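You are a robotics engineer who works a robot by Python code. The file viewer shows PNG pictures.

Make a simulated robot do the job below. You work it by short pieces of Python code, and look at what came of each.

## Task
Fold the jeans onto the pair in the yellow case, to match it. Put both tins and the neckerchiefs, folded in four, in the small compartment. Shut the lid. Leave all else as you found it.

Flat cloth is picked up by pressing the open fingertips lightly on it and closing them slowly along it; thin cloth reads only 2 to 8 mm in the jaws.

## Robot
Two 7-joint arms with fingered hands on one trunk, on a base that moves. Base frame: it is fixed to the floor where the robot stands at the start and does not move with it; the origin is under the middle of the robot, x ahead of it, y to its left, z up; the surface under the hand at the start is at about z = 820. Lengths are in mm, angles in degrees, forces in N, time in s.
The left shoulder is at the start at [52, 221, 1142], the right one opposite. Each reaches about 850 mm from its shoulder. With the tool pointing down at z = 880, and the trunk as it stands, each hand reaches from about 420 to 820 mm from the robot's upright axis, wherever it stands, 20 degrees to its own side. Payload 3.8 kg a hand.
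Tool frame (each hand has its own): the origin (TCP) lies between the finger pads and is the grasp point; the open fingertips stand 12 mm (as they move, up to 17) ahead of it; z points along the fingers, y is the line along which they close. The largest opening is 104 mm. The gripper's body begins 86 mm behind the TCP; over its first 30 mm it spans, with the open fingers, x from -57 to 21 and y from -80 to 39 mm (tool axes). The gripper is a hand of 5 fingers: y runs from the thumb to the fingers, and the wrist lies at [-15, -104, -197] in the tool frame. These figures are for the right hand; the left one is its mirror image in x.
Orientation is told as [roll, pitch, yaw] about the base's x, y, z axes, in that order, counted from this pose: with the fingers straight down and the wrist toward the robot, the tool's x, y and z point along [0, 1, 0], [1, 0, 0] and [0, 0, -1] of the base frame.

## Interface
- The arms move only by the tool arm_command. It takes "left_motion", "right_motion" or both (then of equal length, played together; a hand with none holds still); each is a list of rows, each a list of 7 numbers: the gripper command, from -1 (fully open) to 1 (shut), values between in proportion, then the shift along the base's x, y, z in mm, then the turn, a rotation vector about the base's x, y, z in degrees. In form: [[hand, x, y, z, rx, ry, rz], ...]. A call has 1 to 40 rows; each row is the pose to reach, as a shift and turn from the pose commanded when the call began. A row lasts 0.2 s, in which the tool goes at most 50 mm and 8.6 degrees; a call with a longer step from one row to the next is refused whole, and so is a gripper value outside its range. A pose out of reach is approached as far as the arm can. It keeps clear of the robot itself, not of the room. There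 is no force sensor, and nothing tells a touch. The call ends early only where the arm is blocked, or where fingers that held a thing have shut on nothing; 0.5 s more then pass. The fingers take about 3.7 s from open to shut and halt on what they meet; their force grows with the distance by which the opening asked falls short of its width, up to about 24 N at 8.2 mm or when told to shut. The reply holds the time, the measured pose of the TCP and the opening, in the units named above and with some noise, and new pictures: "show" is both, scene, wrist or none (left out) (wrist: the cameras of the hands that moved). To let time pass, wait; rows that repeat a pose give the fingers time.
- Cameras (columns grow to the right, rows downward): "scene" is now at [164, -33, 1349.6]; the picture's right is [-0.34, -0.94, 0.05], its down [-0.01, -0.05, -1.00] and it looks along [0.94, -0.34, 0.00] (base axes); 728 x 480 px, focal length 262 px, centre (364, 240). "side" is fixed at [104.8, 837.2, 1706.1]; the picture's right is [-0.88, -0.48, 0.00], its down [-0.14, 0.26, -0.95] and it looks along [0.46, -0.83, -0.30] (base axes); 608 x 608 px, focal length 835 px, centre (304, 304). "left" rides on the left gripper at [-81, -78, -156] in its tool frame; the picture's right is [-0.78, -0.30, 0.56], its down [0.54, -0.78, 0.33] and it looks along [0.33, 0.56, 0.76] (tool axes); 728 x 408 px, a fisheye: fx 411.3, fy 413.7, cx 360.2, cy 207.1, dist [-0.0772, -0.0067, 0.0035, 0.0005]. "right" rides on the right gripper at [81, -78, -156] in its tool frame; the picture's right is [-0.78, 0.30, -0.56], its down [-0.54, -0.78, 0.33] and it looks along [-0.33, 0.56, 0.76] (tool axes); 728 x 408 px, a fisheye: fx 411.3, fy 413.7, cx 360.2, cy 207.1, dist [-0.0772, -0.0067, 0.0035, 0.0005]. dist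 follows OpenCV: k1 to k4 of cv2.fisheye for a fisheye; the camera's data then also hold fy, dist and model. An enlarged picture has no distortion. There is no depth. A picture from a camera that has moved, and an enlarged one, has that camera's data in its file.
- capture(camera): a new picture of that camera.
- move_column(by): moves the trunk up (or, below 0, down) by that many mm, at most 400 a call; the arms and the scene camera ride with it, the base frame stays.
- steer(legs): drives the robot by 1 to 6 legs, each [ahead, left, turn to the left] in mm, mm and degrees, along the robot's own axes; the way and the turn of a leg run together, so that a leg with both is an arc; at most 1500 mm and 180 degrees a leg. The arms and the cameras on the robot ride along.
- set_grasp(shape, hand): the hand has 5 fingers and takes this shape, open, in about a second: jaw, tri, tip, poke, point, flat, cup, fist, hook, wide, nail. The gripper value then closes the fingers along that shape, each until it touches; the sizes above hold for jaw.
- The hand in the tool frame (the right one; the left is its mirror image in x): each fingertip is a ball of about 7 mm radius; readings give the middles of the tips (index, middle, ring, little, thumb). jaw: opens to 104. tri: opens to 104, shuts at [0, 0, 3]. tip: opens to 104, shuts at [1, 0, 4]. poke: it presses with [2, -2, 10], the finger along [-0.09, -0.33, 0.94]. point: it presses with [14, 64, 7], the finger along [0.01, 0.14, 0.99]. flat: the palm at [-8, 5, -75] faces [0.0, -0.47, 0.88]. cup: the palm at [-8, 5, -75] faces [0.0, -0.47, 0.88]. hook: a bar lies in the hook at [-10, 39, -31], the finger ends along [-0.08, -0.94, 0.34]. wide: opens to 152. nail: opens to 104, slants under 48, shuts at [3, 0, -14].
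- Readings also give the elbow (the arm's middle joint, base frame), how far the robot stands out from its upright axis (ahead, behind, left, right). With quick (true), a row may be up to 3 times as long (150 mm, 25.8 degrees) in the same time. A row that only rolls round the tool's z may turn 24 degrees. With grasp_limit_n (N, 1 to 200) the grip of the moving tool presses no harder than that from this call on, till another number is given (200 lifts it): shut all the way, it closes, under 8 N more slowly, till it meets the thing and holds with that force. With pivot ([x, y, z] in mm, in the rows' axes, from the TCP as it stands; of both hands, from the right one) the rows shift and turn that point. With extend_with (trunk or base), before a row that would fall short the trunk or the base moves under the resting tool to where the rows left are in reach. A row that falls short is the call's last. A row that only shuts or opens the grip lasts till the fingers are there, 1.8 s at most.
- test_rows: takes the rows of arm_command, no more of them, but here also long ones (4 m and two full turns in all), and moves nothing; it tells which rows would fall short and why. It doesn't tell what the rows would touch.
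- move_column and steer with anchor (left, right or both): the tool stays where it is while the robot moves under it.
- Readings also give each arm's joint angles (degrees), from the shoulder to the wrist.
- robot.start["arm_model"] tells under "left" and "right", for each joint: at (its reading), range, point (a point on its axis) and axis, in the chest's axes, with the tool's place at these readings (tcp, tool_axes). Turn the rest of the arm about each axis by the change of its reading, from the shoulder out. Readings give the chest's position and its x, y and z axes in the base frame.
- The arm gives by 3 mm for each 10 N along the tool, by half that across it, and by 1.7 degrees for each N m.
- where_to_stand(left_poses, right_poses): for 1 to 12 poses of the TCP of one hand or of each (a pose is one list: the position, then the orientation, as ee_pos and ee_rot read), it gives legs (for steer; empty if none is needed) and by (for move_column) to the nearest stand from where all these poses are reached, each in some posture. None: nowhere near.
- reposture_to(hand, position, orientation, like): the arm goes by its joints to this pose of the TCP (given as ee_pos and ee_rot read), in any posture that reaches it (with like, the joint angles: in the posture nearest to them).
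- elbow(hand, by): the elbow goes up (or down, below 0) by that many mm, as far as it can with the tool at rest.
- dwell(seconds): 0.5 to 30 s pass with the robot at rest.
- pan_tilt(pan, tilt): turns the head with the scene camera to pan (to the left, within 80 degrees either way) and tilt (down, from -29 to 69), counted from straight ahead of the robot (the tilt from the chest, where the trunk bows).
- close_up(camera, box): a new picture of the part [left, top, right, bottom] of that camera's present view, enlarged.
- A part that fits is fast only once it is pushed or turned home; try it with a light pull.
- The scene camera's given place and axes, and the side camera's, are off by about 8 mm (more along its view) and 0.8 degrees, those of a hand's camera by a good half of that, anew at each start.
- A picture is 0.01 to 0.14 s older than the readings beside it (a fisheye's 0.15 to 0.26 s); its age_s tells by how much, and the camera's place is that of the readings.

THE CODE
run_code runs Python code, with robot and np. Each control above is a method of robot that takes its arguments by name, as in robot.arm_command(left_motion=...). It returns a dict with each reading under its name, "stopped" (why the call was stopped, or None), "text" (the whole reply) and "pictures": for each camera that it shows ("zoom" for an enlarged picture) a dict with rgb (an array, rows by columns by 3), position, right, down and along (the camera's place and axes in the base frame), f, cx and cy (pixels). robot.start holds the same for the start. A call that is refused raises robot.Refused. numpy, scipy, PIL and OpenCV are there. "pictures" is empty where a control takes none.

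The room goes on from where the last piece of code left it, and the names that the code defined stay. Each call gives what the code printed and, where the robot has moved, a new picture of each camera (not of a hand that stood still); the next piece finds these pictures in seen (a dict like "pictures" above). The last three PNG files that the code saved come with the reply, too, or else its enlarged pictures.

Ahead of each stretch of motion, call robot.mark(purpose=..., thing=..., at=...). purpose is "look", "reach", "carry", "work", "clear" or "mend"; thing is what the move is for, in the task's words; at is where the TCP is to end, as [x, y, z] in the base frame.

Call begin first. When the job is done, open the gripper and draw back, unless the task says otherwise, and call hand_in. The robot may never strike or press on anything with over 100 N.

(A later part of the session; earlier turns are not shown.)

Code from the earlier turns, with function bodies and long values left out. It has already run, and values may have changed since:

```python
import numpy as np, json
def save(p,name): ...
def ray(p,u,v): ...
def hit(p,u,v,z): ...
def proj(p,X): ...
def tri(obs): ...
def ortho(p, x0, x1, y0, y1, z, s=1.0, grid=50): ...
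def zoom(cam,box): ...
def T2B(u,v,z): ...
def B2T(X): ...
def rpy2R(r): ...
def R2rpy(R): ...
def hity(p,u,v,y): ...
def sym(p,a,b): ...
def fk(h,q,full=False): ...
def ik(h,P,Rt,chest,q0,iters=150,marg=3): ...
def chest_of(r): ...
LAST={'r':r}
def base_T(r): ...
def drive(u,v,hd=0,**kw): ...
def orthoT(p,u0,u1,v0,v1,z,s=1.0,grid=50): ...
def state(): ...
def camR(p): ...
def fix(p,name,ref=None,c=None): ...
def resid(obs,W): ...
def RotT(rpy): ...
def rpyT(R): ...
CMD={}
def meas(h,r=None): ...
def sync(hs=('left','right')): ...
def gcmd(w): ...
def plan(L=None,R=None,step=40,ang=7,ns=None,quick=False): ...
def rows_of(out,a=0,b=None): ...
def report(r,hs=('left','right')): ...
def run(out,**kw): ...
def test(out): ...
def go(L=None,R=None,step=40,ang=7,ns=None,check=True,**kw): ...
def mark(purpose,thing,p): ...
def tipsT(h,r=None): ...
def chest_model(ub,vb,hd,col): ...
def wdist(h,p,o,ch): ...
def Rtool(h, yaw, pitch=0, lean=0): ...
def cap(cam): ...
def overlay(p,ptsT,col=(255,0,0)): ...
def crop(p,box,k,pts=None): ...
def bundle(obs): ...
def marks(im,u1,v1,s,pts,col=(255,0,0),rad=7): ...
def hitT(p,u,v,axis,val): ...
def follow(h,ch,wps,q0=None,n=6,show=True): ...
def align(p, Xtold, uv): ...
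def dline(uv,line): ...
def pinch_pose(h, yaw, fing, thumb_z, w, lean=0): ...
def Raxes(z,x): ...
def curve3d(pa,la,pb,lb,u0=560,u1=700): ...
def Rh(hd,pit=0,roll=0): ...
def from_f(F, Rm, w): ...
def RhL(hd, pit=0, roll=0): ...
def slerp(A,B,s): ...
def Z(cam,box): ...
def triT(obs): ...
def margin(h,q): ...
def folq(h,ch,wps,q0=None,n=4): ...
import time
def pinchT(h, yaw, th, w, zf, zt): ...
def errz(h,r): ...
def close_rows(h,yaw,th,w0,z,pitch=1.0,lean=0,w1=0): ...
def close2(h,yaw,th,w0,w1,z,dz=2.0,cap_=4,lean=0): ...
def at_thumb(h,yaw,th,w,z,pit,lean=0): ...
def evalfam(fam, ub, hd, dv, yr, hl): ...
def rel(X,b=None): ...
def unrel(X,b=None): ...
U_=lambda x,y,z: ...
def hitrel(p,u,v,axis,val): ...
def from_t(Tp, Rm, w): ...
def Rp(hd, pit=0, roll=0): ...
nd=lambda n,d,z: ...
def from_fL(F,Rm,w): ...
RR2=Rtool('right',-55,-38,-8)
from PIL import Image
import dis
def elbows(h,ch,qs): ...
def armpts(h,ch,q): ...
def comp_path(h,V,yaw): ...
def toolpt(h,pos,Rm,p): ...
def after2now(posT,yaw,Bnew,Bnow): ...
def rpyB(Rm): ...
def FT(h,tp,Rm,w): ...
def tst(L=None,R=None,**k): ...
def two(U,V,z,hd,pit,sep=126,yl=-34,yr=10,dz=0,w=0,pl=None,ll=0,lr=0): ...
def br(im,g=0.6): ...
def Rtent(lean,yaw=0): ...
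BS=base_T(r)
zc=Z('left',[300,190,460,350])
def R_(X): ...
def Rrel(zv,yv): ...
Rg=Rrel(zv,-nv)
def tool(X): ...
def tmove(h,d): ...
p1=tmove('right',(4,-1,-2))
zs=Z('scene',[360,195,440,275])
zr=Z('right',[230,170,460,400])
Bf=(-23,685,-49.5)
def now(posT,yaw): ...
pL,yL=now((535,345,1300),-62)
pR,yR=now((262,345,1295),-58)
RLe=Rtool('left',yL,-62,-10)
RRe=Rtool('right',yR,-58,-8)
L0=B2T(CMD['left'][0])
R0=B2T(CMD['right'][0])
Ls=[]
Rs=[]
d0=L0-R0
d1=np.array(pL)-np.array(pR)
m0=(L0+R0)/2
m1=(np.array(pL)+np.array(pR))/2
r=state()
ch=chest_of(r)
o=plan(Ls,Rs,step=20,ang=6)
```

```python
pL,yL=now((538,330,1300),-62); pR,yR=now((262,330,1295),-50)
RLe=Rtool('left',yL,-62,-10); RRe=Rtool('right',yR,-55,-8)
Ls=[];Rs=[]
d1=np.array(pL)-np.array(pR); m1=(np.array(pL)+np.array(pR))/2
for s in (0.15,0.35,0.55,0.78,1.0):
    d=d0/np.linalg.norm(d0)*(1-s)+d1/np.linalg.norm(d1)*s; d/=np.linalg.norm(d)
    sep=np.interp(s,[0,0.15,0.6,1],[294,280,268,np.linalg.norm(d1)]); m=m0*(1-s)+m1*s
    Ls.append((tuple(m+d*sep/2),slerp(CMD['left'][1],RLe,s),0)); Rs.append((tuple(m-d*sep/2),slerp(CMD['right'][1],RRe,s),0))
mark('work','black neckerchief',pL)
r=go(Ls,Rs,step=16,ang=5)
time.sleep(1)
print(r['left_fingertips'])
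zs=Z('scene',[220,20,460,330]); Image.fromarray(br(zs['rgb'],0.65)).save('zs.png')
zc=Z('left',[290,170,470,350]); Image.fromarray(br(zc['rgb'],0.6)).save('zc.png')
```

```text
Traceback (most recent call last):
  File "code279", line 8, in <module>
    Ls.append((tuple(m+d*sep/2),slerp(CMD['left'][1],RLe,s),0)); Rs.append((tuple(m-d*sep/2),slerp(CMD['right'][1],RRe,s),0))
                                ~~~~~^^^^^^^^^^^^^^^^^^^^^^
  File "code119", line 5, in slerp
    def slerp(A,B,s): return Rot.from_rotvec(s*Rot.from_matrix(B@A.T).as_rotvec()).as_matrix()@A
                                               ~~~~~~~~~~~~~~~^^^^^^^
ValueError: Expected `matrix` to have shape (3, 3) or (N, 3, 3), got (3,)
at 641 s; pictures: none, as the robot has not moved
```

```python
R0=np.array([[0,1,0],[1,0,0],[0,0,-1]],float).T
import types
used={}
for k,v in list(globals().items()):
    if isinstance(v,types.FunctionType):
        def names(c):
            s=set(i.argval for i in dis.get_instructions(c) if i.opname=='LOAD_GLOBAL')
            for x in c.co_consts:
                if hasattr(x,'co_code'): s|=names(x)
            return s
        for n in names(v.__code__):
            if n in globals() and not isinstance(globals()[n],(types.FunctionType,types.ModuleType,type)): used.setdefault(n,[]).append(k)
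for n,v in used.items(): print(n,v[:8],str(globals()[n])[:80].replace('\n',' '))
print(np.allclose(Rtool('left',-60,-75,0),Rtool('left',-60,-75,0)), rpyB(Rtool('left',-60,-40,0)))
```

```text
robot ['zoom', 'drive', 'run', 'test', 'mark', 'cap', 'Z'] <__main__.Robot object at 0x7fc08dbb4980>
Vh ['T2B', 'B2T'] [-0.4  0.9  0. ]
Zh ['T2B'] [0. 0. 1.]
Uh ['T2B', 'B2T'] [0.9 0.4 0. ]
R0 ['rpy2R', 'R2rpy', 'Rtool'] [[ 0.  1.  0.]  [ 1.  0.  0.]  [ 0.  0. -1.]]
AM ['fk', 'ik'] {'left': {'at': [135.57, 23.22, -80.7, 64.54, 86.09, -98.48, 41.03], 'range': [[
LAST ['state', 'drive', 'run'] {'r': {'stopped': None, 'text': "time: 639.6\nleft_ee_pos: [337.8, 772.7, 1429.6
CAL ['fix', 'bundle'] {'scene': array([  0.9,   0.5, -15.9,   0.1,   0.2,   0.4]), 'left': array([ 1.8
KNOWN ['bundle'] [('left', {'position': array([ 497.2,  892.5, 1016.2]), 'right': array([ 0.3, -0
REF ['bundle', 'resid'] {140464694319616: {'position': array([ 346.7, -167.2, 1471.1]), 'right': array([
camname ['bundle', 'resid'] {140464950600000: 'scene', 140464690969664: 'scene', 140464691069248: 'scene', 1
nm ['resid'] index
RT ['RotT', 'rpyT', 'Rtool', 'pinch_pose', 'Raxes', 'from_f', 'from_t', 'from_fL'] [[ 0.9 -0.4  0. ]  [ 0.4  0.9  0. ]  [ 0.   0.   1. ]]
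CMD ['sync', 'plan', 'rows_of', 'report', 'run', 'errz', 'tmove'] {'left': (array([ 337.3,  772. , 1430. ]), array([[ 0.4,  0.5,  0.8],        [ 0
GW ['plan', 'run'] {'left': 0.0, 'right': 0.0}
RNG ['margin'] {'left': array([[ -66.,  170.],        [ -23.,  147.],        [-147.,  147.],   
QN ['folq'] {'left': [57.8, 35.5, -63.7, 123.6, -15.7, -60.0, 148.5], 'right': [113.5, 8.6, 
BS ['U_', 'hitrel', 'R_', 'Rrel', 'now'] [ 51.5 783.1 -26.8]
pos ['tool'] [ 293.6  675.9 1137. ]
Rm ['tool'] [[-0.1  0.6  0.8]  [ 0.2 -0.7  0.6]  [ 1.   0.3 -0. ]]
Bf ['now'] (-23, 685, -49.5)
True [  0. -40. -35.]
at 641 s; pictures: none, as the robot has not moved
```

```python
RLe=Rtool('left',yL,-62,-10); RRe=Rtool('right',yR,-55,-8)
Ls=[];Rs=[]
for s in (0.15,0.35,0.55,0.78,1.0):
    d=d0/np.linalg.norm(d0)*(1-s)+d1/np.linalg.norm(d1)*s; d/=np.linalg.norm(d)
    sep=np.interp(s,[0,0.15,0.6,1],[294,280,268,np.linalg.norm(d1)]); m=m0*(1-s)+m1*s
    Ls.append((tuple(m+d*sep/2),slerp(CMD['left'][1],RLe,s),0)); Rs.append((tuple(m-d*sep/2),slerp(CMD['right'][1],RRe,s),0))
mark('work','black neckerchief',pL)
r=go(Ls,Rs,step=16,ang=5)
time.sleep(1)
print(r['left_fingertips'])
zs=Z('scene',[220,20,460,330]); Image.fromarray(br(zs['rgb'],0.65)).save('zs.png')
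zc=Z('left',[290,170,470,350]); Image.fromarray(br(zc['rgb'],0.6)).save('zc.png')
```

```text
test 18 rows: every row is in reach
t 645.6 rows 18
left T [ 706.5  673.  1299.6] rpy [-10.  -62.1 -39.5] err [ 0.5  0.9 -0.4] w 6.2 elbow [ 434.5 1125.6 1180. ] q [113  67 -80 107  35 -24  66]
right T [ 451.7  566.6 1295. ] rpy [  7.7 -55.1 -27. ] err [0.3 1.  0. ] w 1.2 elbow [ 182.6  334.1 1183.1] q [ 104   29  -56  133   22 -103   71]
[[-6.3, 8.9, 3.3], [11.3, 8.7, 3.2], [27.9, 5.9, 0.0], [43.3, 7.8, -12.3], [-0.5, -5.0, 1.4]]
at 648 s; pictures: scene, right, left, side, zs.png, zc.png
```

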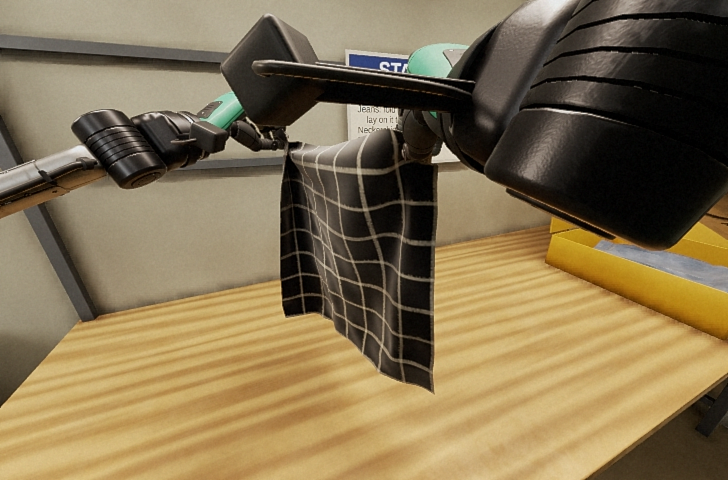

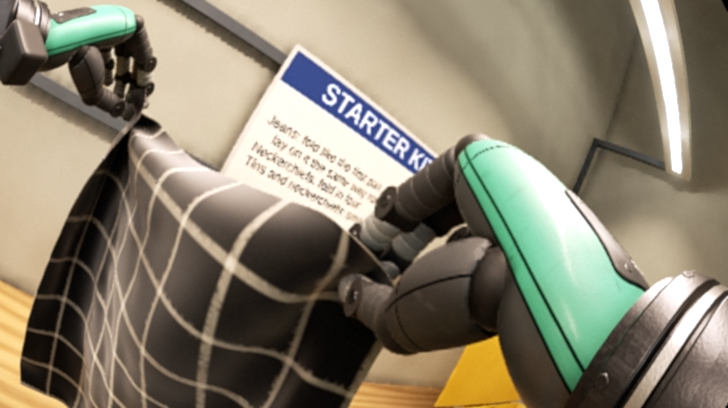

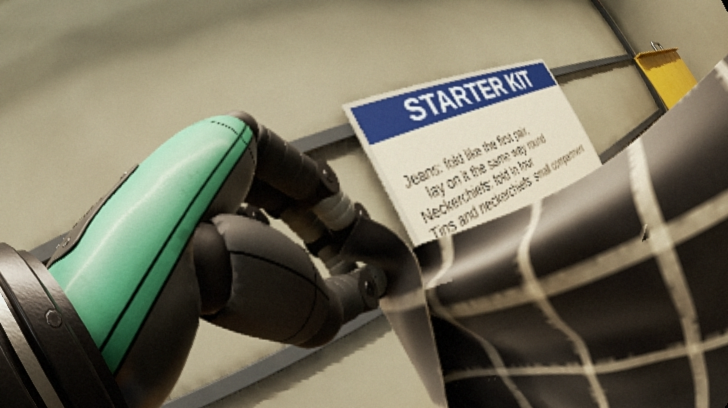

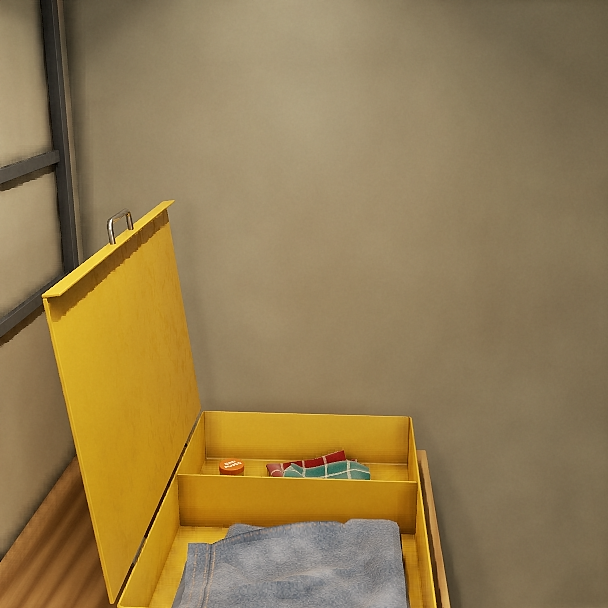

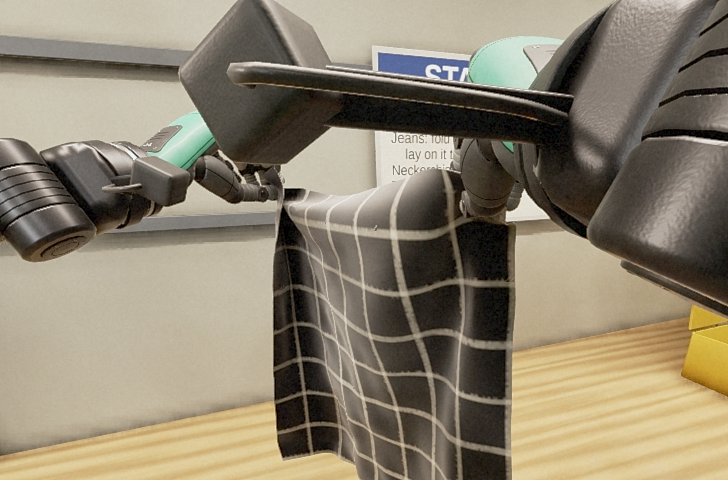

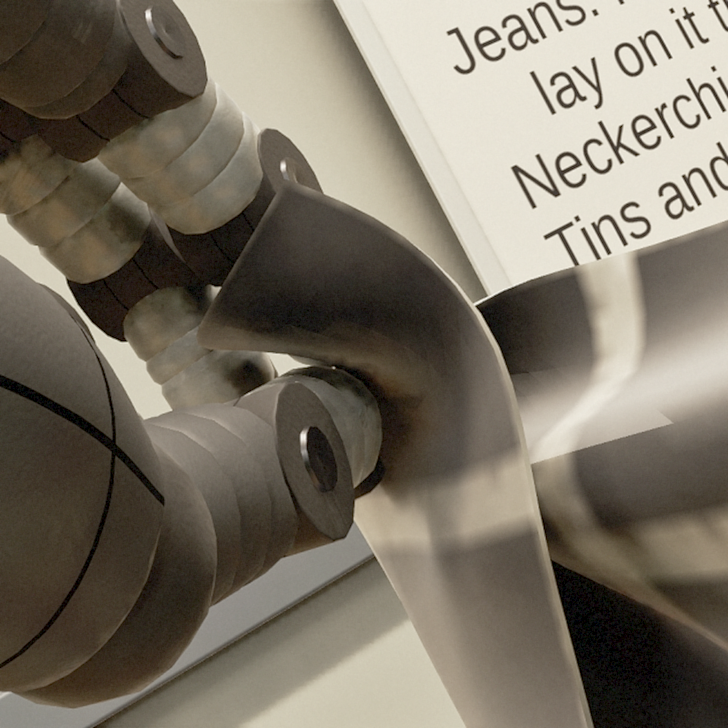

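```python
za=Z('right',[70,50,210,190]); Image.fromarray(br(za['rgb'],0.65)).save('za.png')
zb=Z('right',[0,80,400,408]); Image.fromarray(br(zb['rgb'],0.75)).save('zb.png')
zs=Z('scene',[265,110,455,400]); Image.fromarray(br(zs['rgb'],0.65)).save('zs.png')
```

```text
at 648 s; pictures: za.png, zb.png, zs.png
```

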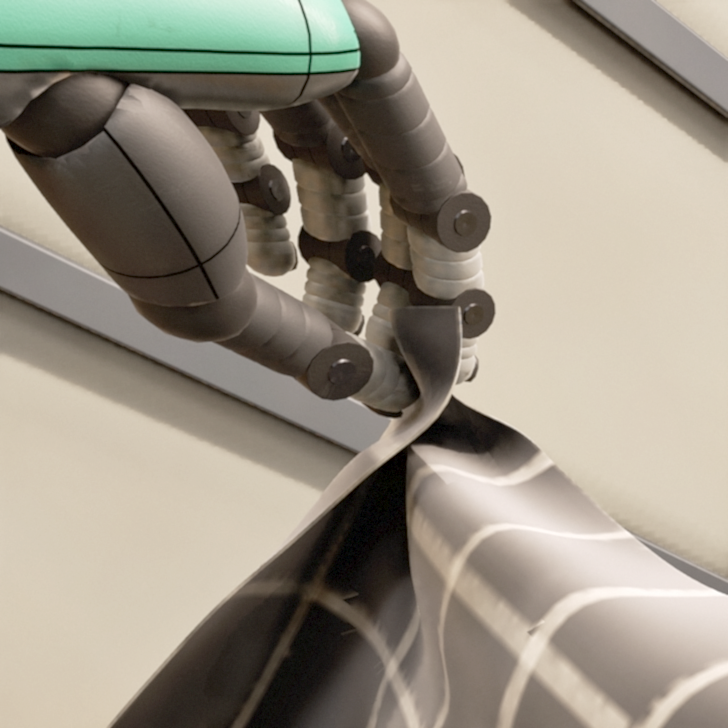

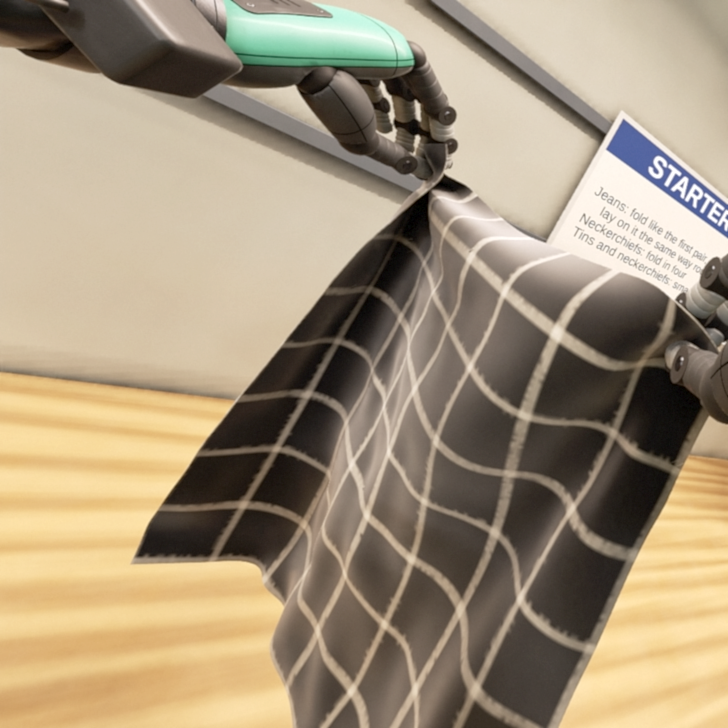

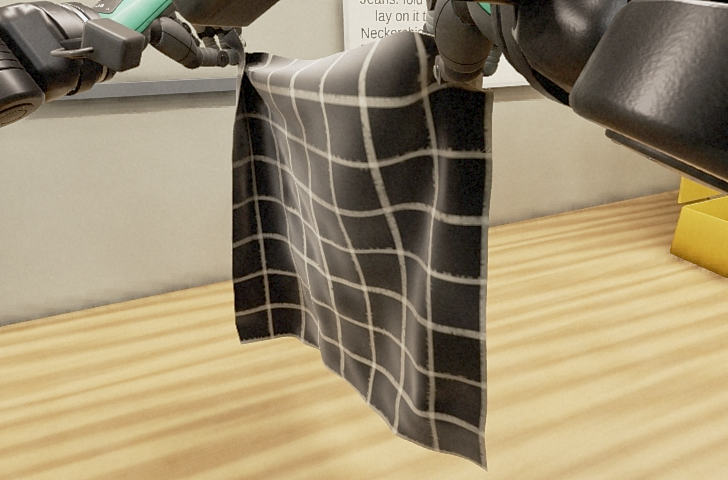

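```python
def F_(X):  # into the fold stand's table coordinates
    q,_=after2now(X,0,BS,Bf); return np.round(q,1)
for n,a,b in [('BL corner',(133,562),(240,343)),('hem1',(215,558),(272,336)),('left L7',(157,511),(236,318)),('left L6',(196,455),(234,283)),('left L5',(240,398),(233,246)),('x r1 c1',(632,367),(428,97)),('x r1 c2',(558,333),(364,100)),('x r2 c2',(525,418),(375,164)),('x r2 c1',(612,432),(433,152)),('x r3 c1',(573,512),(435,211)),('x r3 c2',(512,475),(392,213)),('x r1 c3',(500,286),(322,96))]:
    X,e=triT([(zb,*a),(zs,*b)]); print(n,F_(X),e)
print(F_(B2T(CMD['left'][0])),F_(B2T(CMD['right'][0])))
for z_ in (930,945,960): print(F_(hitT(zs,486,469,2,z_)),F_(hitT(zs,395,433,2,z_)),F_(hitT(zs,320,350,2,z_)))
```

```text
BL corner [548.  363.1 935.3] [2.1 2.1]
hem1 [533.9 322.4 931.8] [2.2 2.2]
left L7 [561.7 358.8 966.4] [0.5 0.5]
left L6 [ 547.7  360.5 1027.4] [0.2 0.2]
left L5 [ 543.7  356.1 1079.5] [0.2 0.2]
x r1 c1 [ 294.4  303.1 1269. ] [2.1 2.1]
x r1 c2 [ 323.4  341.4 1269.5] [1. 1.]
x r2 c2 [ 318.1  336.  1220.6] [0.9 0.9]
x r2 c1 [ 286.5  302.3 1229.7] [0.3 0.3]
x r3 c1 [ 281.1  304.4 1182. ] [0.2 0.2]
x r3 c2 [ 331.9  300.5 1164.9] [0.4 0.4]
x r1 c3 [ 385.1  333.7 1266.7] [2.4 2.4]
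[ 538.  330. 1300.] [ 262.  330. 1295.]
[217.9 291.  930. ] [307.3 321.6 930. ] [466.  294.8 930. ]
[212.7 301.8 945. ] [298.6 331.3 945. ] [451.1 305.5 945. ]
[207.5 312.7 960. ] [289.9 340.9 960. ] [436.2 316.2 960. ]
at 648 s; pictures: none, as the robot has not moved
```

```python
mark('carry','black neckerchief',(545,330,1300))
r=drive(*Bf); sync(); report(r); BS=base_T(r)
RL1=Rtool('left',-100,-55,-5); RR1=Rtool('right',-52,-52,-8)
ch=chest_of(r)
print(folq('left',ch,[((548,335,1260),RL1),((548,335,1190),Rtool('left',-100,-50,-5)),((548,130,990),Rtool('left',-95,-42,-10)),((548,300,853),Rtool('left',-95,-38,-8))],r['left_joint angles']))
print(folq('right',ch,[((256,335,1240),RR1),((256,335,1170),Rtool('right',-55,-45,-8)),((256,130,975),Rtool('right',-55,-25,-10)),((256,310,845),RR2)],r['right_joint angles']))
r=go(L=[((548,335,1262),RL1,0)],R=[((256,335,1250),RR1,0)],step=12,ang=4)
r=robot.pan_tilt(pan=0,tilt=24); LAST['r']=r
zs=Z('scene',[250,100,470,400]); Image.fromarray(br(zs['rgb'],0.65)).save('zs.png')
zb=Z('right',[0,30,400,408]); Image.fromarray(br(zb['rgb'],0.75)).save('zb.png')
zc=Z('left',[290,170,470,350]); Image.fromarray(br(zc['rgb'],0.6)).save('zc.png')
```

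```text
base T [-21.8 681.5 -49.4] stopped None
left T [ 539.5  330.2 1299.2] rpy [-10.  -62.1 -62. ] err [0. 0. 0.] w 4.7 elbow [ 463.1  853.5 1180. ] q [113  67 -80 107  35 -24  66]
right T [ 263.3  330.5 1295.7] rpy [  7.7 -55.1 -49.6] err [0. 0. 0.] w 1.2 elbow [ -75.1  220.3 1183.8] q [ 104   29  -56  132   22 -103   71]
(np.float64(12.12109826406782), 15.0, [array([ 98,  59, -64,  78, 147, -42, -52]), array([ 93,  61, -66,  81, 147, -41, -55]), array([ 87,  11, -65,  17, 145, -49, -79]), array([ 61,  46, -62,  65, 148, -36, -83])])
(np.float64(0.1949929634420543), 3.0, [array([ 100,   30,  -61,  138,   18, -108,   76]), array([  96,   29,  -68,  140,   17, -112,   83]), array([ 76,  56, -71, 118,  23, -63,  78]), array([ 55,  39, -91, 126, -30, -87,  99])])
test 9 rows: every row is in reach
t 653.8 rows 9
left T [ 547.3  334.3 1261.7] rpy [  -5.   -55.3 -100.1] err [-0.7 -0.7 -0.3] w 4.7 elbow [ 468.8  766.6 1094. ] q [ 78  48 -30  78 119 -53 -38]
right T [ 256.1  333.9 1249.9] rpy [  7.9 -51.9 -51.8] err [ 0.1 -1.1 -0.1] w 1.2 elbow [ -72.5  218.2 1165. ] q [ 100   29  -60  137   20 -108   74]
at 655 s; pictures: scene, right, left, side, zs.png, zb.png, zc.png
```

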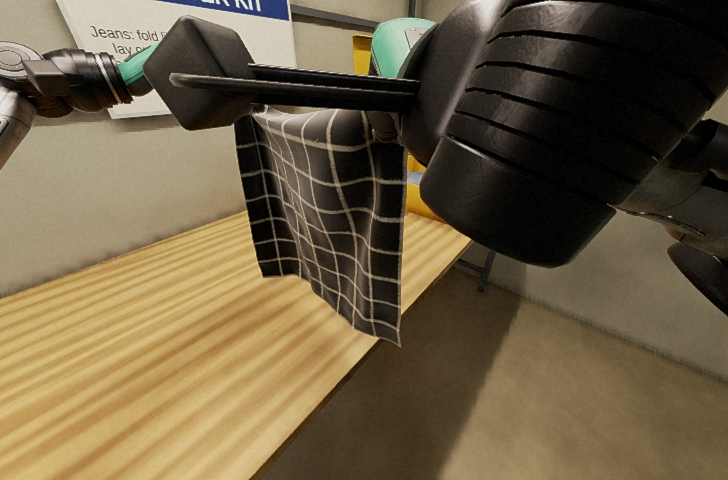

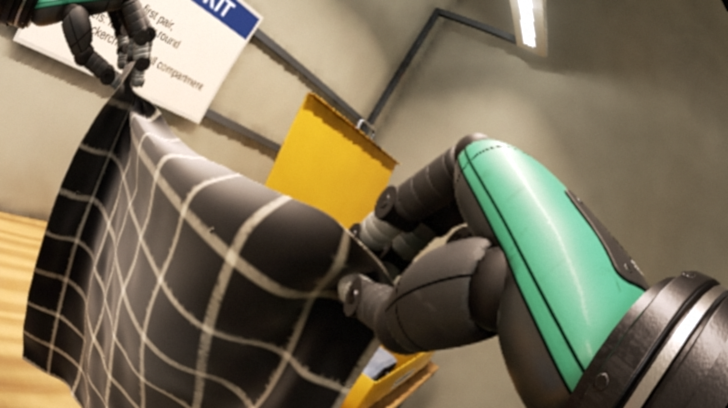

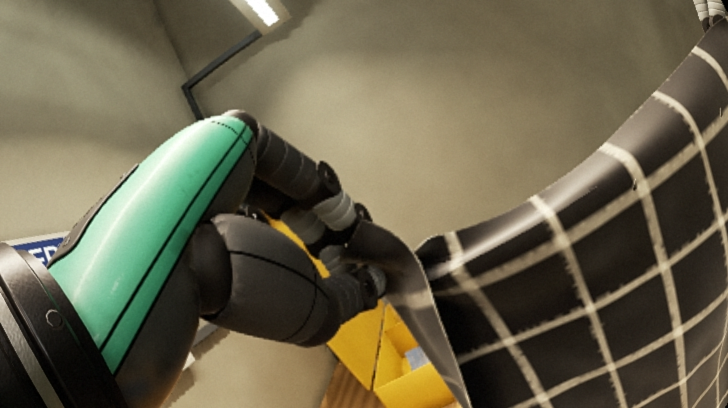

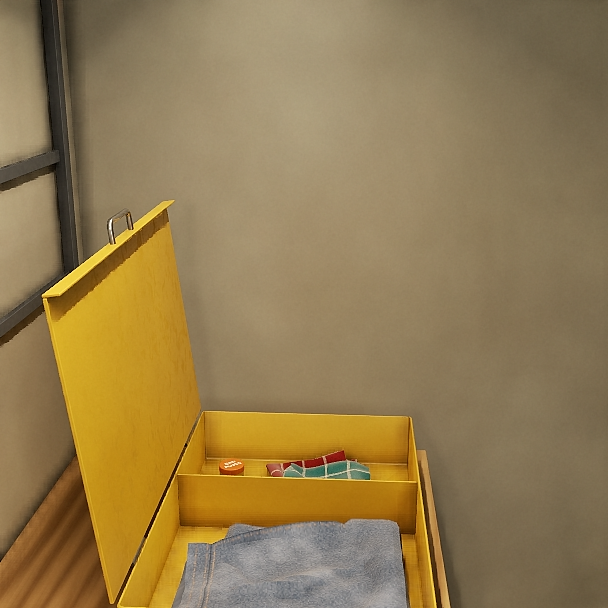

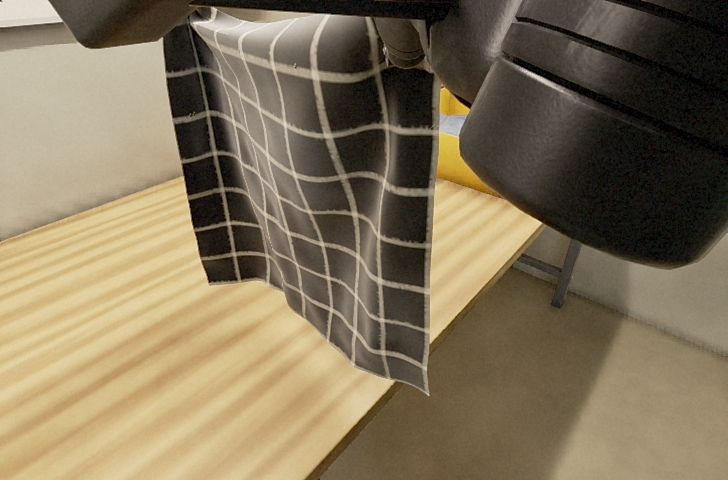

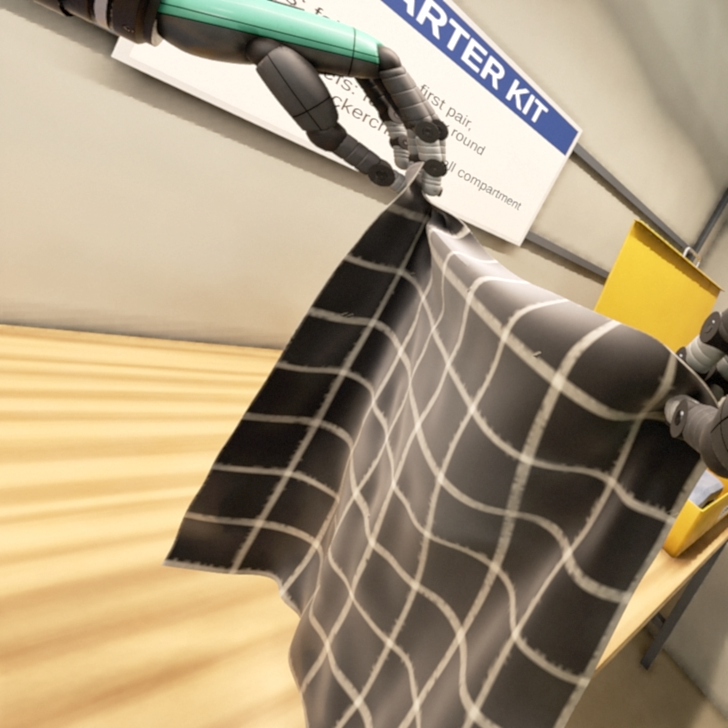

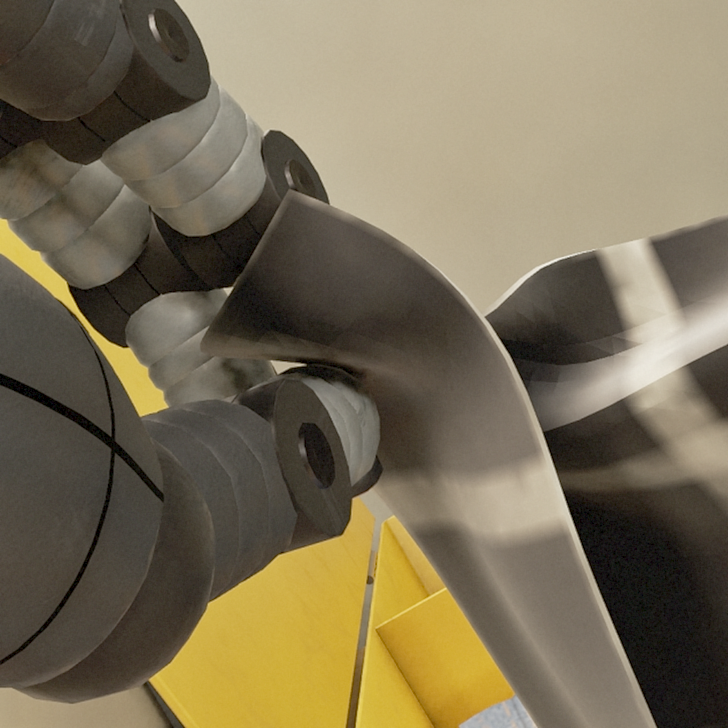

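```python
for n,a,b in [('BL corner',(165,563),(208,285)),('hem1',(235,571),(238,281)),('hem2',(283,585),(276,289)),('L7 edge',(187,516),(199,257)),('L6 edge',(214,466),(193,224)),('L5',(243,417),(189,194)),('L4',(275,368),(182,158)),('L3',(310,312),(174,119)),('L2',(345,259),(166,75)),('c1 r2',(407,273),(200,69)),('c1 r4',(336,376),(215,151)),('c1 r6',(291,471),(228,224)),('r1 c7',(640,415),(378,70)),('r1 c6',(558,379),(316,76)),('r1 c5',(503,337),(273,66)),('r1 c4',(470,302),(242,52))]:
    X,e=triT([(zb,*a),(zs,*b)]); print(n,np.round(X),e)
for z_ in (890,900,910): print([np.round(hitT(zs,u,v,2,z_)) for u,v in ((428,394),(388,378),(353,364),(326,337),(304,317),(287,299))])
```

```text
BL corner [560. 360. 897.] [3.3 3.3]
hem1 [530. 328. 900.] [3.9 3.9]
hem2 [585. 239. 791.] [3.1 3.1]
L7 edge [537. 371. 965.] [3.3 3.3]
L6 edge [ 510.  380. 1032.] [1.9 1.9]
L5 [ 514.  376. 1069.] [0.4 0.4]
L4 [ 491.  383. 1122.] [0.6 0.6]
L3 [ 508.  373. 1158.] [0.6 0.6]
L2 [ 504.  371. 1202.] [0.7 0.7]
c1 r2 [ 529.  320. 1197.] [2.4 2.4]
c1 r4 [ 493.  346. 1117.] [1.1 1.1]
c1 r6 [555. 312. 981.] [3. 3.]
r1 c7 [ 278.  321. 1230.] [0. 0.]
r1 c6 [ 322.  341. 1223.] [0.4 0.4]
r1 c5 [ 362.  351. 1226.] [0.6 0.6]
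r1 c4 [ 373.  370. 1237.] [1.2 1.2]
[array([218., 303., 890.]), array([265., 315., 890.]), array([309., 327., 890.]), array([364., 318., 890.]), array([412., 312., 890.]), array([457., 304., 890.])]
[array([215., 309., 900.]), array([261., 321., 900.]), array([304., 332., 900.]), array([357., 324., 900.]), array([404., 318., 900.]), array([447., 310., 900.])]
[array([212., 316., 910.]), array([256., 327., 910.]), array([298., 338., 910.]), array([350., 330., 910.]), array([396., 324., 910.]), array([438., 317., 910.])]
at 655 s; pictures: none, as the robot has not moved
```

```python
mark('work','black neckerchief',(550,215,1115))
Ls=[((549,335,1195),Rtool('left',-100,-52,-5),0),((550,318,1168),Rtool('left',-100,-50,-5),0),((550,275,1135),Rtool('left',-97,-48,-6),0),((550,205,1115),Rtool('left',-92,-46,-8),0)]
Rs=[((257,333,1183),Rtool('right',-52,-48,-8),0),((257,318,1156),Rtool('right',-53,-46,-8),0),((257,277,1123),Rtool('right',-54,-42,-8),0),((257,207,1103),Rtool('right',-55,-38,-9),0)]
r=go(Ls,Rs,step=14,ang=4)
zs=Z('scene',[230,130,450,380]); Image.fromarray(br(zs['rgb'],0.65)).save('zs.png')
Image.fromarray(br(orthoT(zs,200,680,100,420,822,1.6,50),0.7)).save('o.png')
```

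```text
test 18 rows: every row is in reach
t 659.3 rows 18
left T [ 549.9  205.1 1115.8] rpy [ -8.1 -46.1 -92.1] err [-0.1  0.1  0.8] w 4.7 elbow [ 445.6  685.7 1069. ] q [ 78  31 -41  62 107 -44 -43]
right T [ 256.2  206.9 1103.3] rpy [  9.3 -37.8 -55.3] err [-0.8 -0.1  0.3] w 0.0 elbow [-181.5  209.3 1099.9] q [ 84  51 -65 132  19 -83  79]
at 660 s; pictures: scene, right, left, side, zs.png, o.png
```

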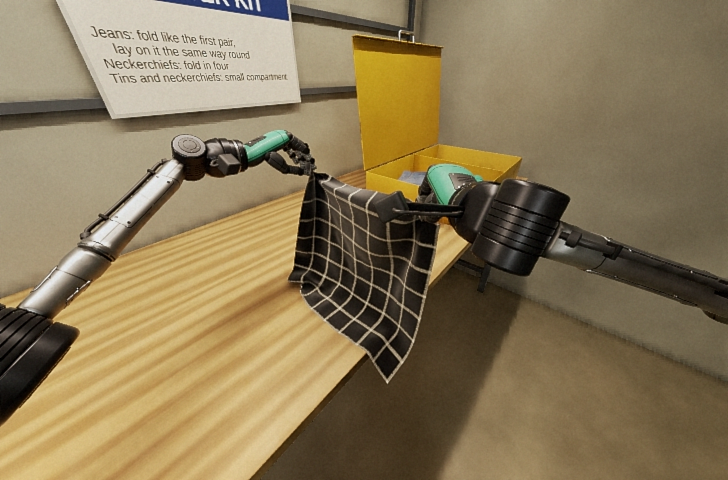

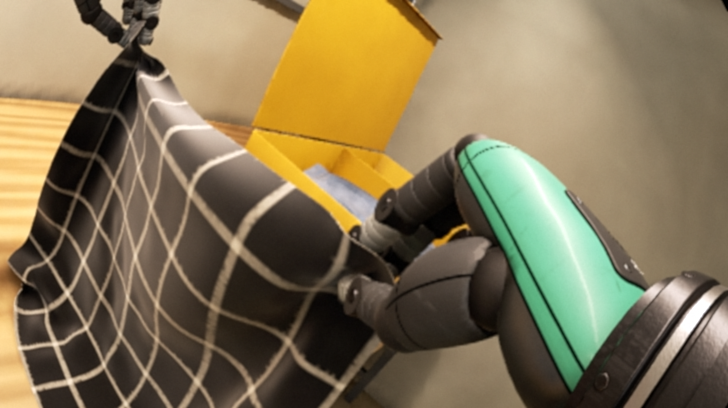

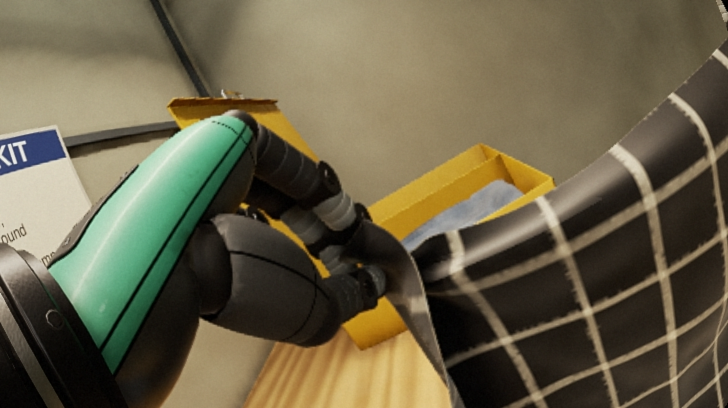

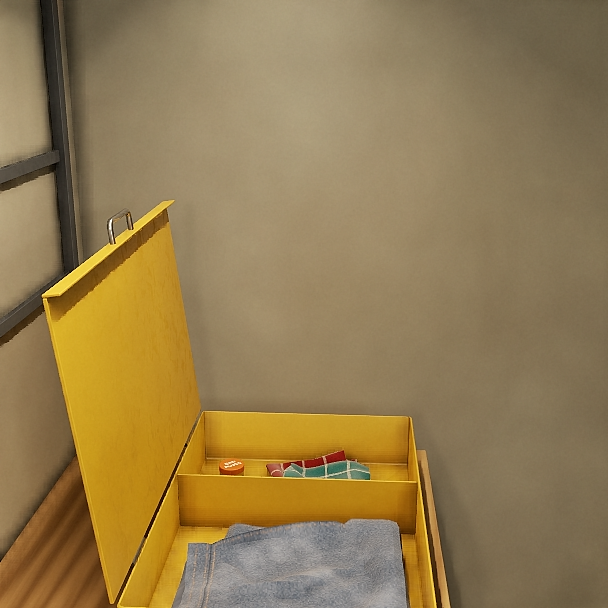

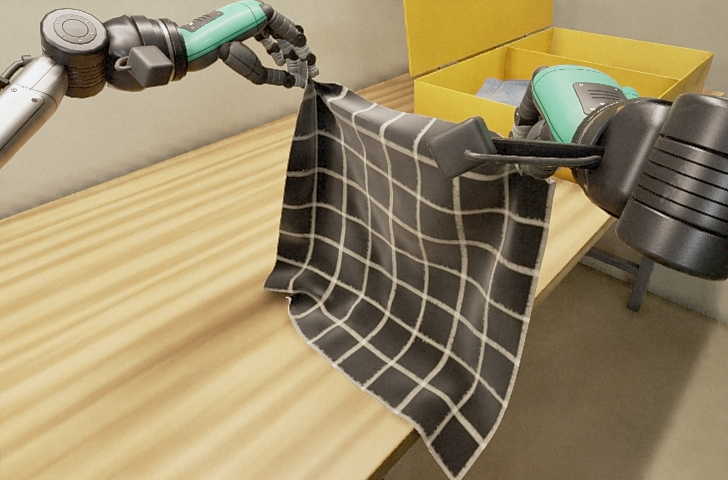

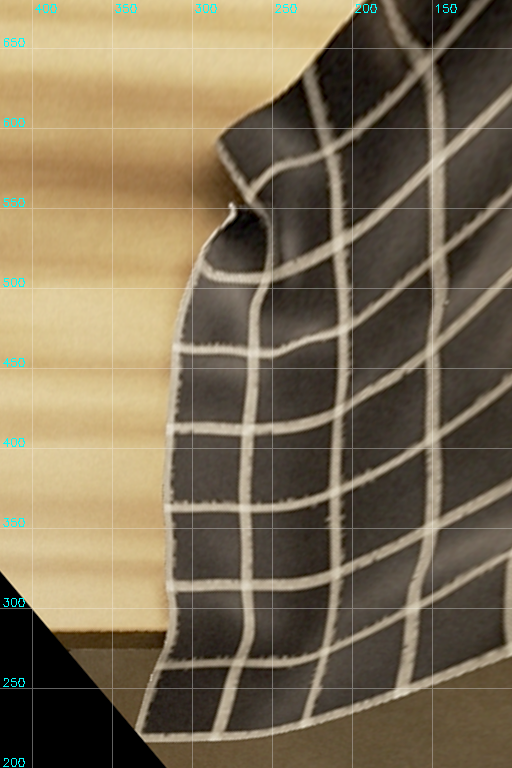

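```python
z1=Z('scene',[275,255,335,315]); Image.fromarray(br(z1['rgb'],0.6)).save('z1.png')
z2=Z('right',[0,210,120,370]); Image.fromarray(br(z2['rgb'],0.7)).save('z2.png')
```

```text
at 660 s; pictures: z1.png, z2.png
```

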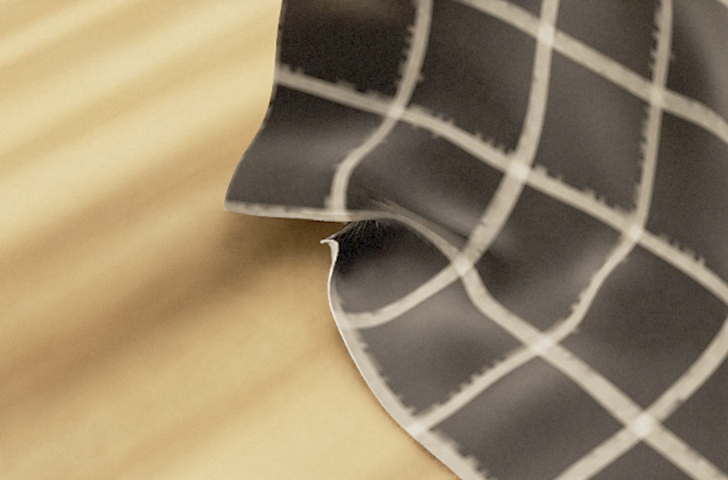

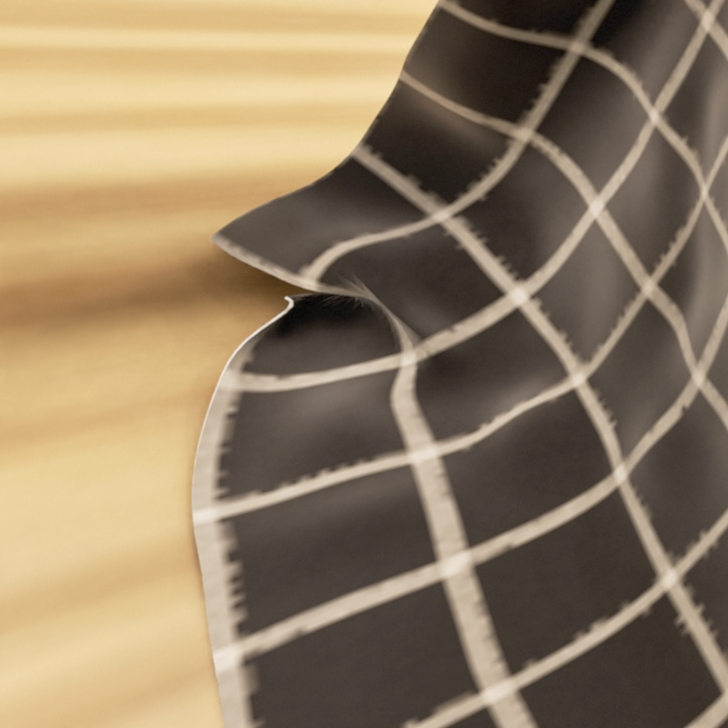

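```python
mark('mend','black neckerchief',(546,225,1190))
r=go([((546,225,1190),Rtool('left',-92,-50,-8),0)],[((257,218,1128),Rtool('right',-55,-40,-9),0)],step=14,ang=4)
zs=Z('scene',[230,130,450,380]); Image.fromarray(br(zs['rgb'],0.65)).save('zs.png')
z1=Z('scene',[270,240,350,320]); Image.fromarray(br(z1['rgb'],0.6)).save('z1.png')
```

```text
test 6 rows: every row is in reach
t 661.5 rows 6
left T [ 545.6  225.1 1190.5] rpy [ -8.2 -49.7 -91.9] err [-0.4  0.1  0.5] w 4.7 elbow [ 455.1  699.1 1092.1] q [ 82  35 -40  67 107 -44 -36]
right T [ 256.5  218.1 1127.9] rpy [  9.1 -39.9 -55.2] err [-0.5  0.1 -0.1] w 0.0 elbow [-172.1  208.1 1107. ] q [ 86  49 -64 133  20 -86  78]
at 663 s; pictures: scene, right, left, side, zs.png, z1.png
```

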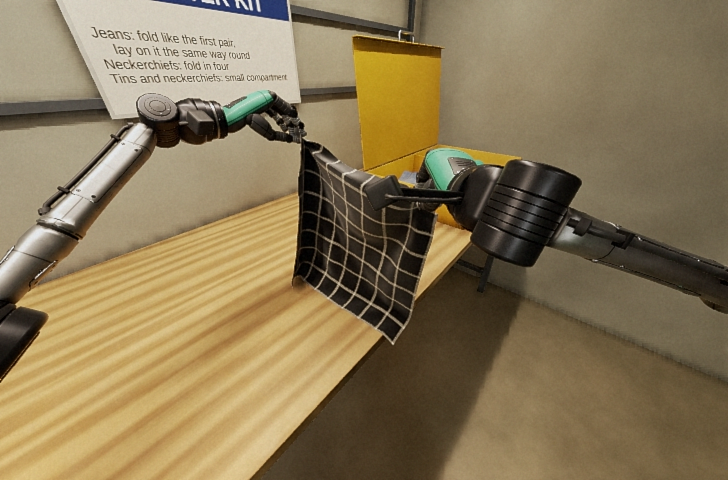

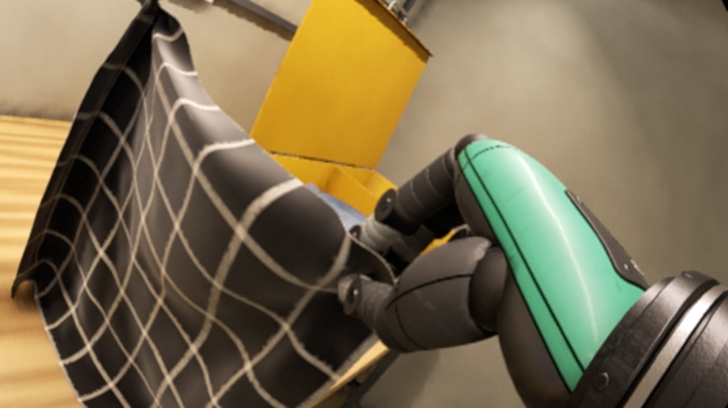

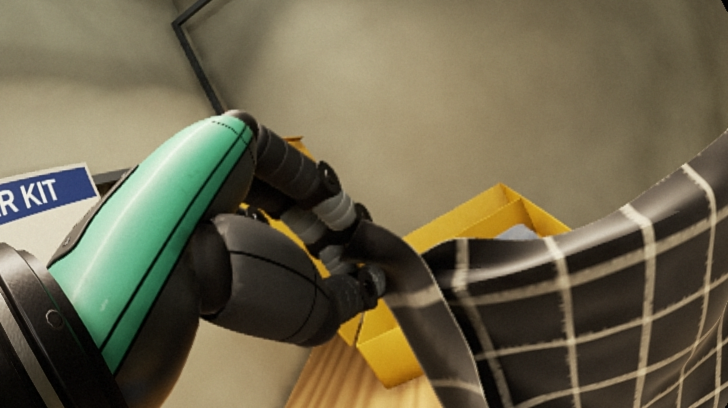

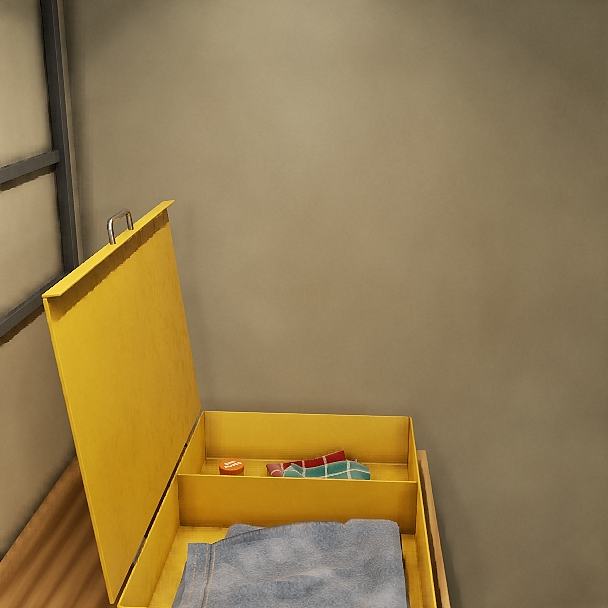

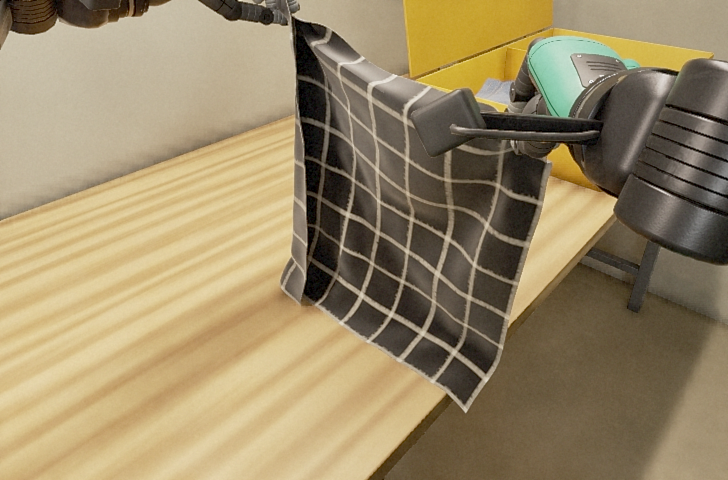

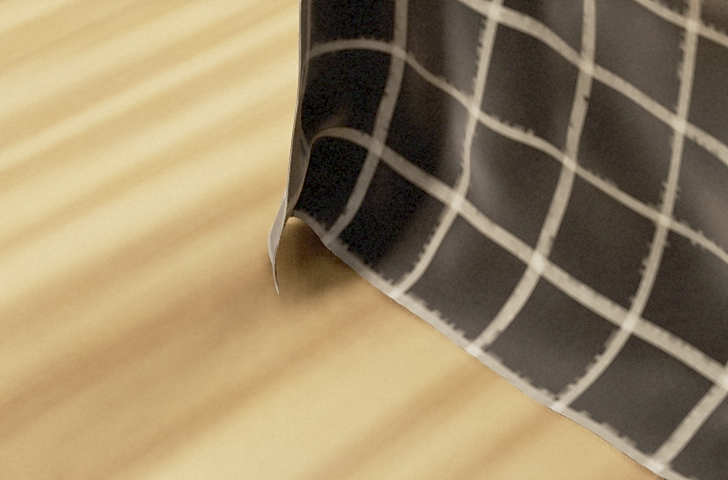

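```python
H=BS[2]
RRh=Rtool('right',H+32,-70,0); RLh=Rtool('left',H-45,-65,0)
pR1=np.array(U_(600,-25,1430)); pL1=np.array(U_(600,65,1150))
pL0=B2T(CMD['left'][0]); pR0=B2T(CMD['right'][0]); Ls=[];Rs=[]
d0=pL0-pR0; d1=pL1-pR1; m0=(pL0+pR0)/2; m1=(pL1+pR1)/2
for s,mz in ((0.2,40),(0.4,60),(0.6,55),(0.8,35),(1.0,0)):
    d=d0/np.linalg.norm(d0)*(1-s)+d1/np.linalg.norm(d1)*s; d/=np.linalg.norm(d)
    sep=np.interp(s,[0,0.2,0.8,1],[np.linalg.norm(d0),285,285,np.linalg.norm(d1)]); m=m0*(1-s)+m1*s+[0,0,mz]
    Ls.append((tuple(m+d*sep/2),slerp(CMD['left'][1],RLh,s),0)); Rs.append((tuple(m-d*sep/2),slerp(CMD['right'][1],RRh,s),0))
    print(R_(Ls[-1][0]),R_(Rs[-1][0]))
r=state(); ch=chest_of(r)
print(folq('left',ch,[x[:2] for x in Ls]+[(tuple(U_(560,120,1130)),RhL(H-50,0,0)),(tuple(U_(610,20,1125)),RhL(H-50,0,0))],r['left_joint angles'])); print(folq('right',ch,[x[:2] for x in Rs],r['right_joint angles']))
o=plan(Ls,Rs,step=25,ang=6); test(o)
```

```text
[ 704.6  136.1 1221.3] [ 535.   -92.8 1229.1]
[ 687.1  133.6 1221.7] [ 542.6  -91.1 1321.1]
[ 658.1  115.6 1197.7] [ 561.7  -73.9 1387.5]
[ 626.2   88.4 1175.4] [ 583.7  -47.6 1422.2]
[ 600.   65. 1150.] [ 600.  -25. 1430.]
(np.float64(0.24043017593902397), 3.0, [array([ 82,  37, -39,  71, 107, -42, -34]), array([ 78,  40, -38,  79, 106, -37, -32]), array([ 70,  45, -38,  92, 103, -27, -28]), array([ 66,  50, -43, 103,  93, -16, -17]), array([ 57,  50, -40, 111,  68, -10,   2]), array([ 20, -13,   0, 133,  12, -58,  70]), array([ 26, -20, -11, 118,  -5, -48,  78])])
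(np.float64(0.007093456678347032), 14.360090275327735, [array([ 93,  50, -56, 130,  30, -80,  70]), array([100,  48, -51, 121,  38, -72,  61]), array([104,  42, -49, 110,  40, -62,  53]), array([105,  38, -50, 102,  40, -51,  48]), array([103,  35, -50,  97,  39, -39,  44])])
test 16 rows: every row is in reach
at 664 s; pictures: scene, side
```

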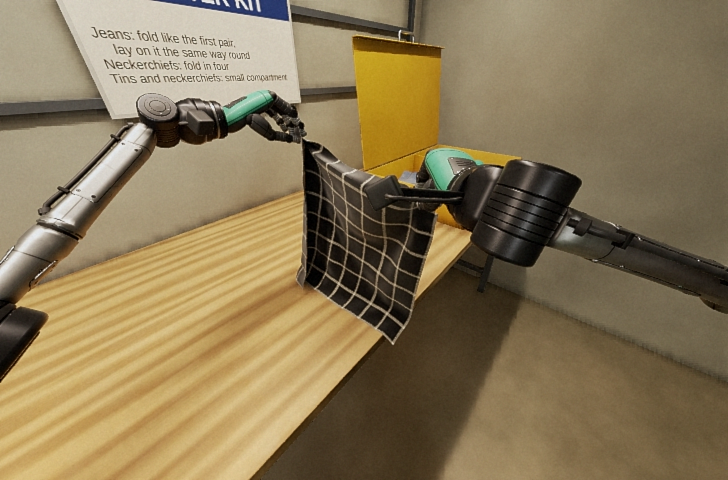

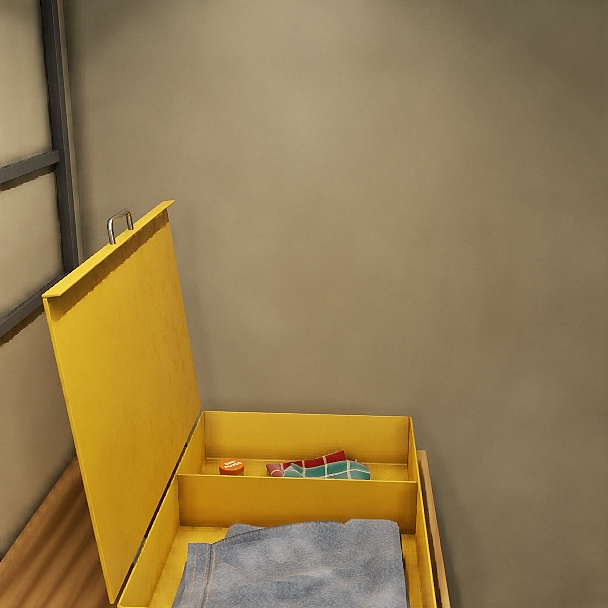

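```python
mark('mend','black neckerchief',tuple(pL1))
r=run(o)
zs=Z('scene',[230,100,450,380]); Image.fromarray(br(zs['rgb'],0.65)).save('zs0.png')
RLh2=slerp(RLh,RhL(H-50,0,0),0.35)
r=go(L=[(tuple(U_(600,60,1146)),RLh,22),(tuple(U_(565,105,1135)),RLh2,34)],ns=[4,5])
time.sleep(1.5)
r=robot.pan_tilt(pan=0,tilt=14); LAST['r']=r
zs=Z('scene',[270,130,450,350]); Image.fromarray(br(zs['rgb'],0.65)).save('zs.png')
pl=cap('left'); Image.fromarray(br(pl['rgb'],0.7)).save('pl.png')
```

```text
t 667.3 rows 16
left T [ 417.8  268.2 1150.9] rpy [ -0.2 -65.  -94.2] err [-0.2 -0.1  0.9] w 5.0 elbow [ 449.9  798.7 1026.1] q [ 58  50 -41 111  66 -10   4]
right T [ 349.5  209.2 1429.6] rpy [ -0.9 -69.9 -16.6] err [-0.2 -0.4 -0.4] w 0.0 elbow [-106.5  211.9 1180.1] q [103  35 -51  97  39 -39  44]
test 9 rows: every row is in reach
t 670.6 rows 9
left T [ 424.9  320.9 1135.2] rpy [-60.4 -53.2 -35.7] err [-0.6  0.1  0.2] w 33.8 elbow [362.4 803.2 911.1] q [ 27  32 -10 123  45 -25  32]
at 674 s; pictures: scene, right, left, side, zs0.png, zs.png, pl.png
```

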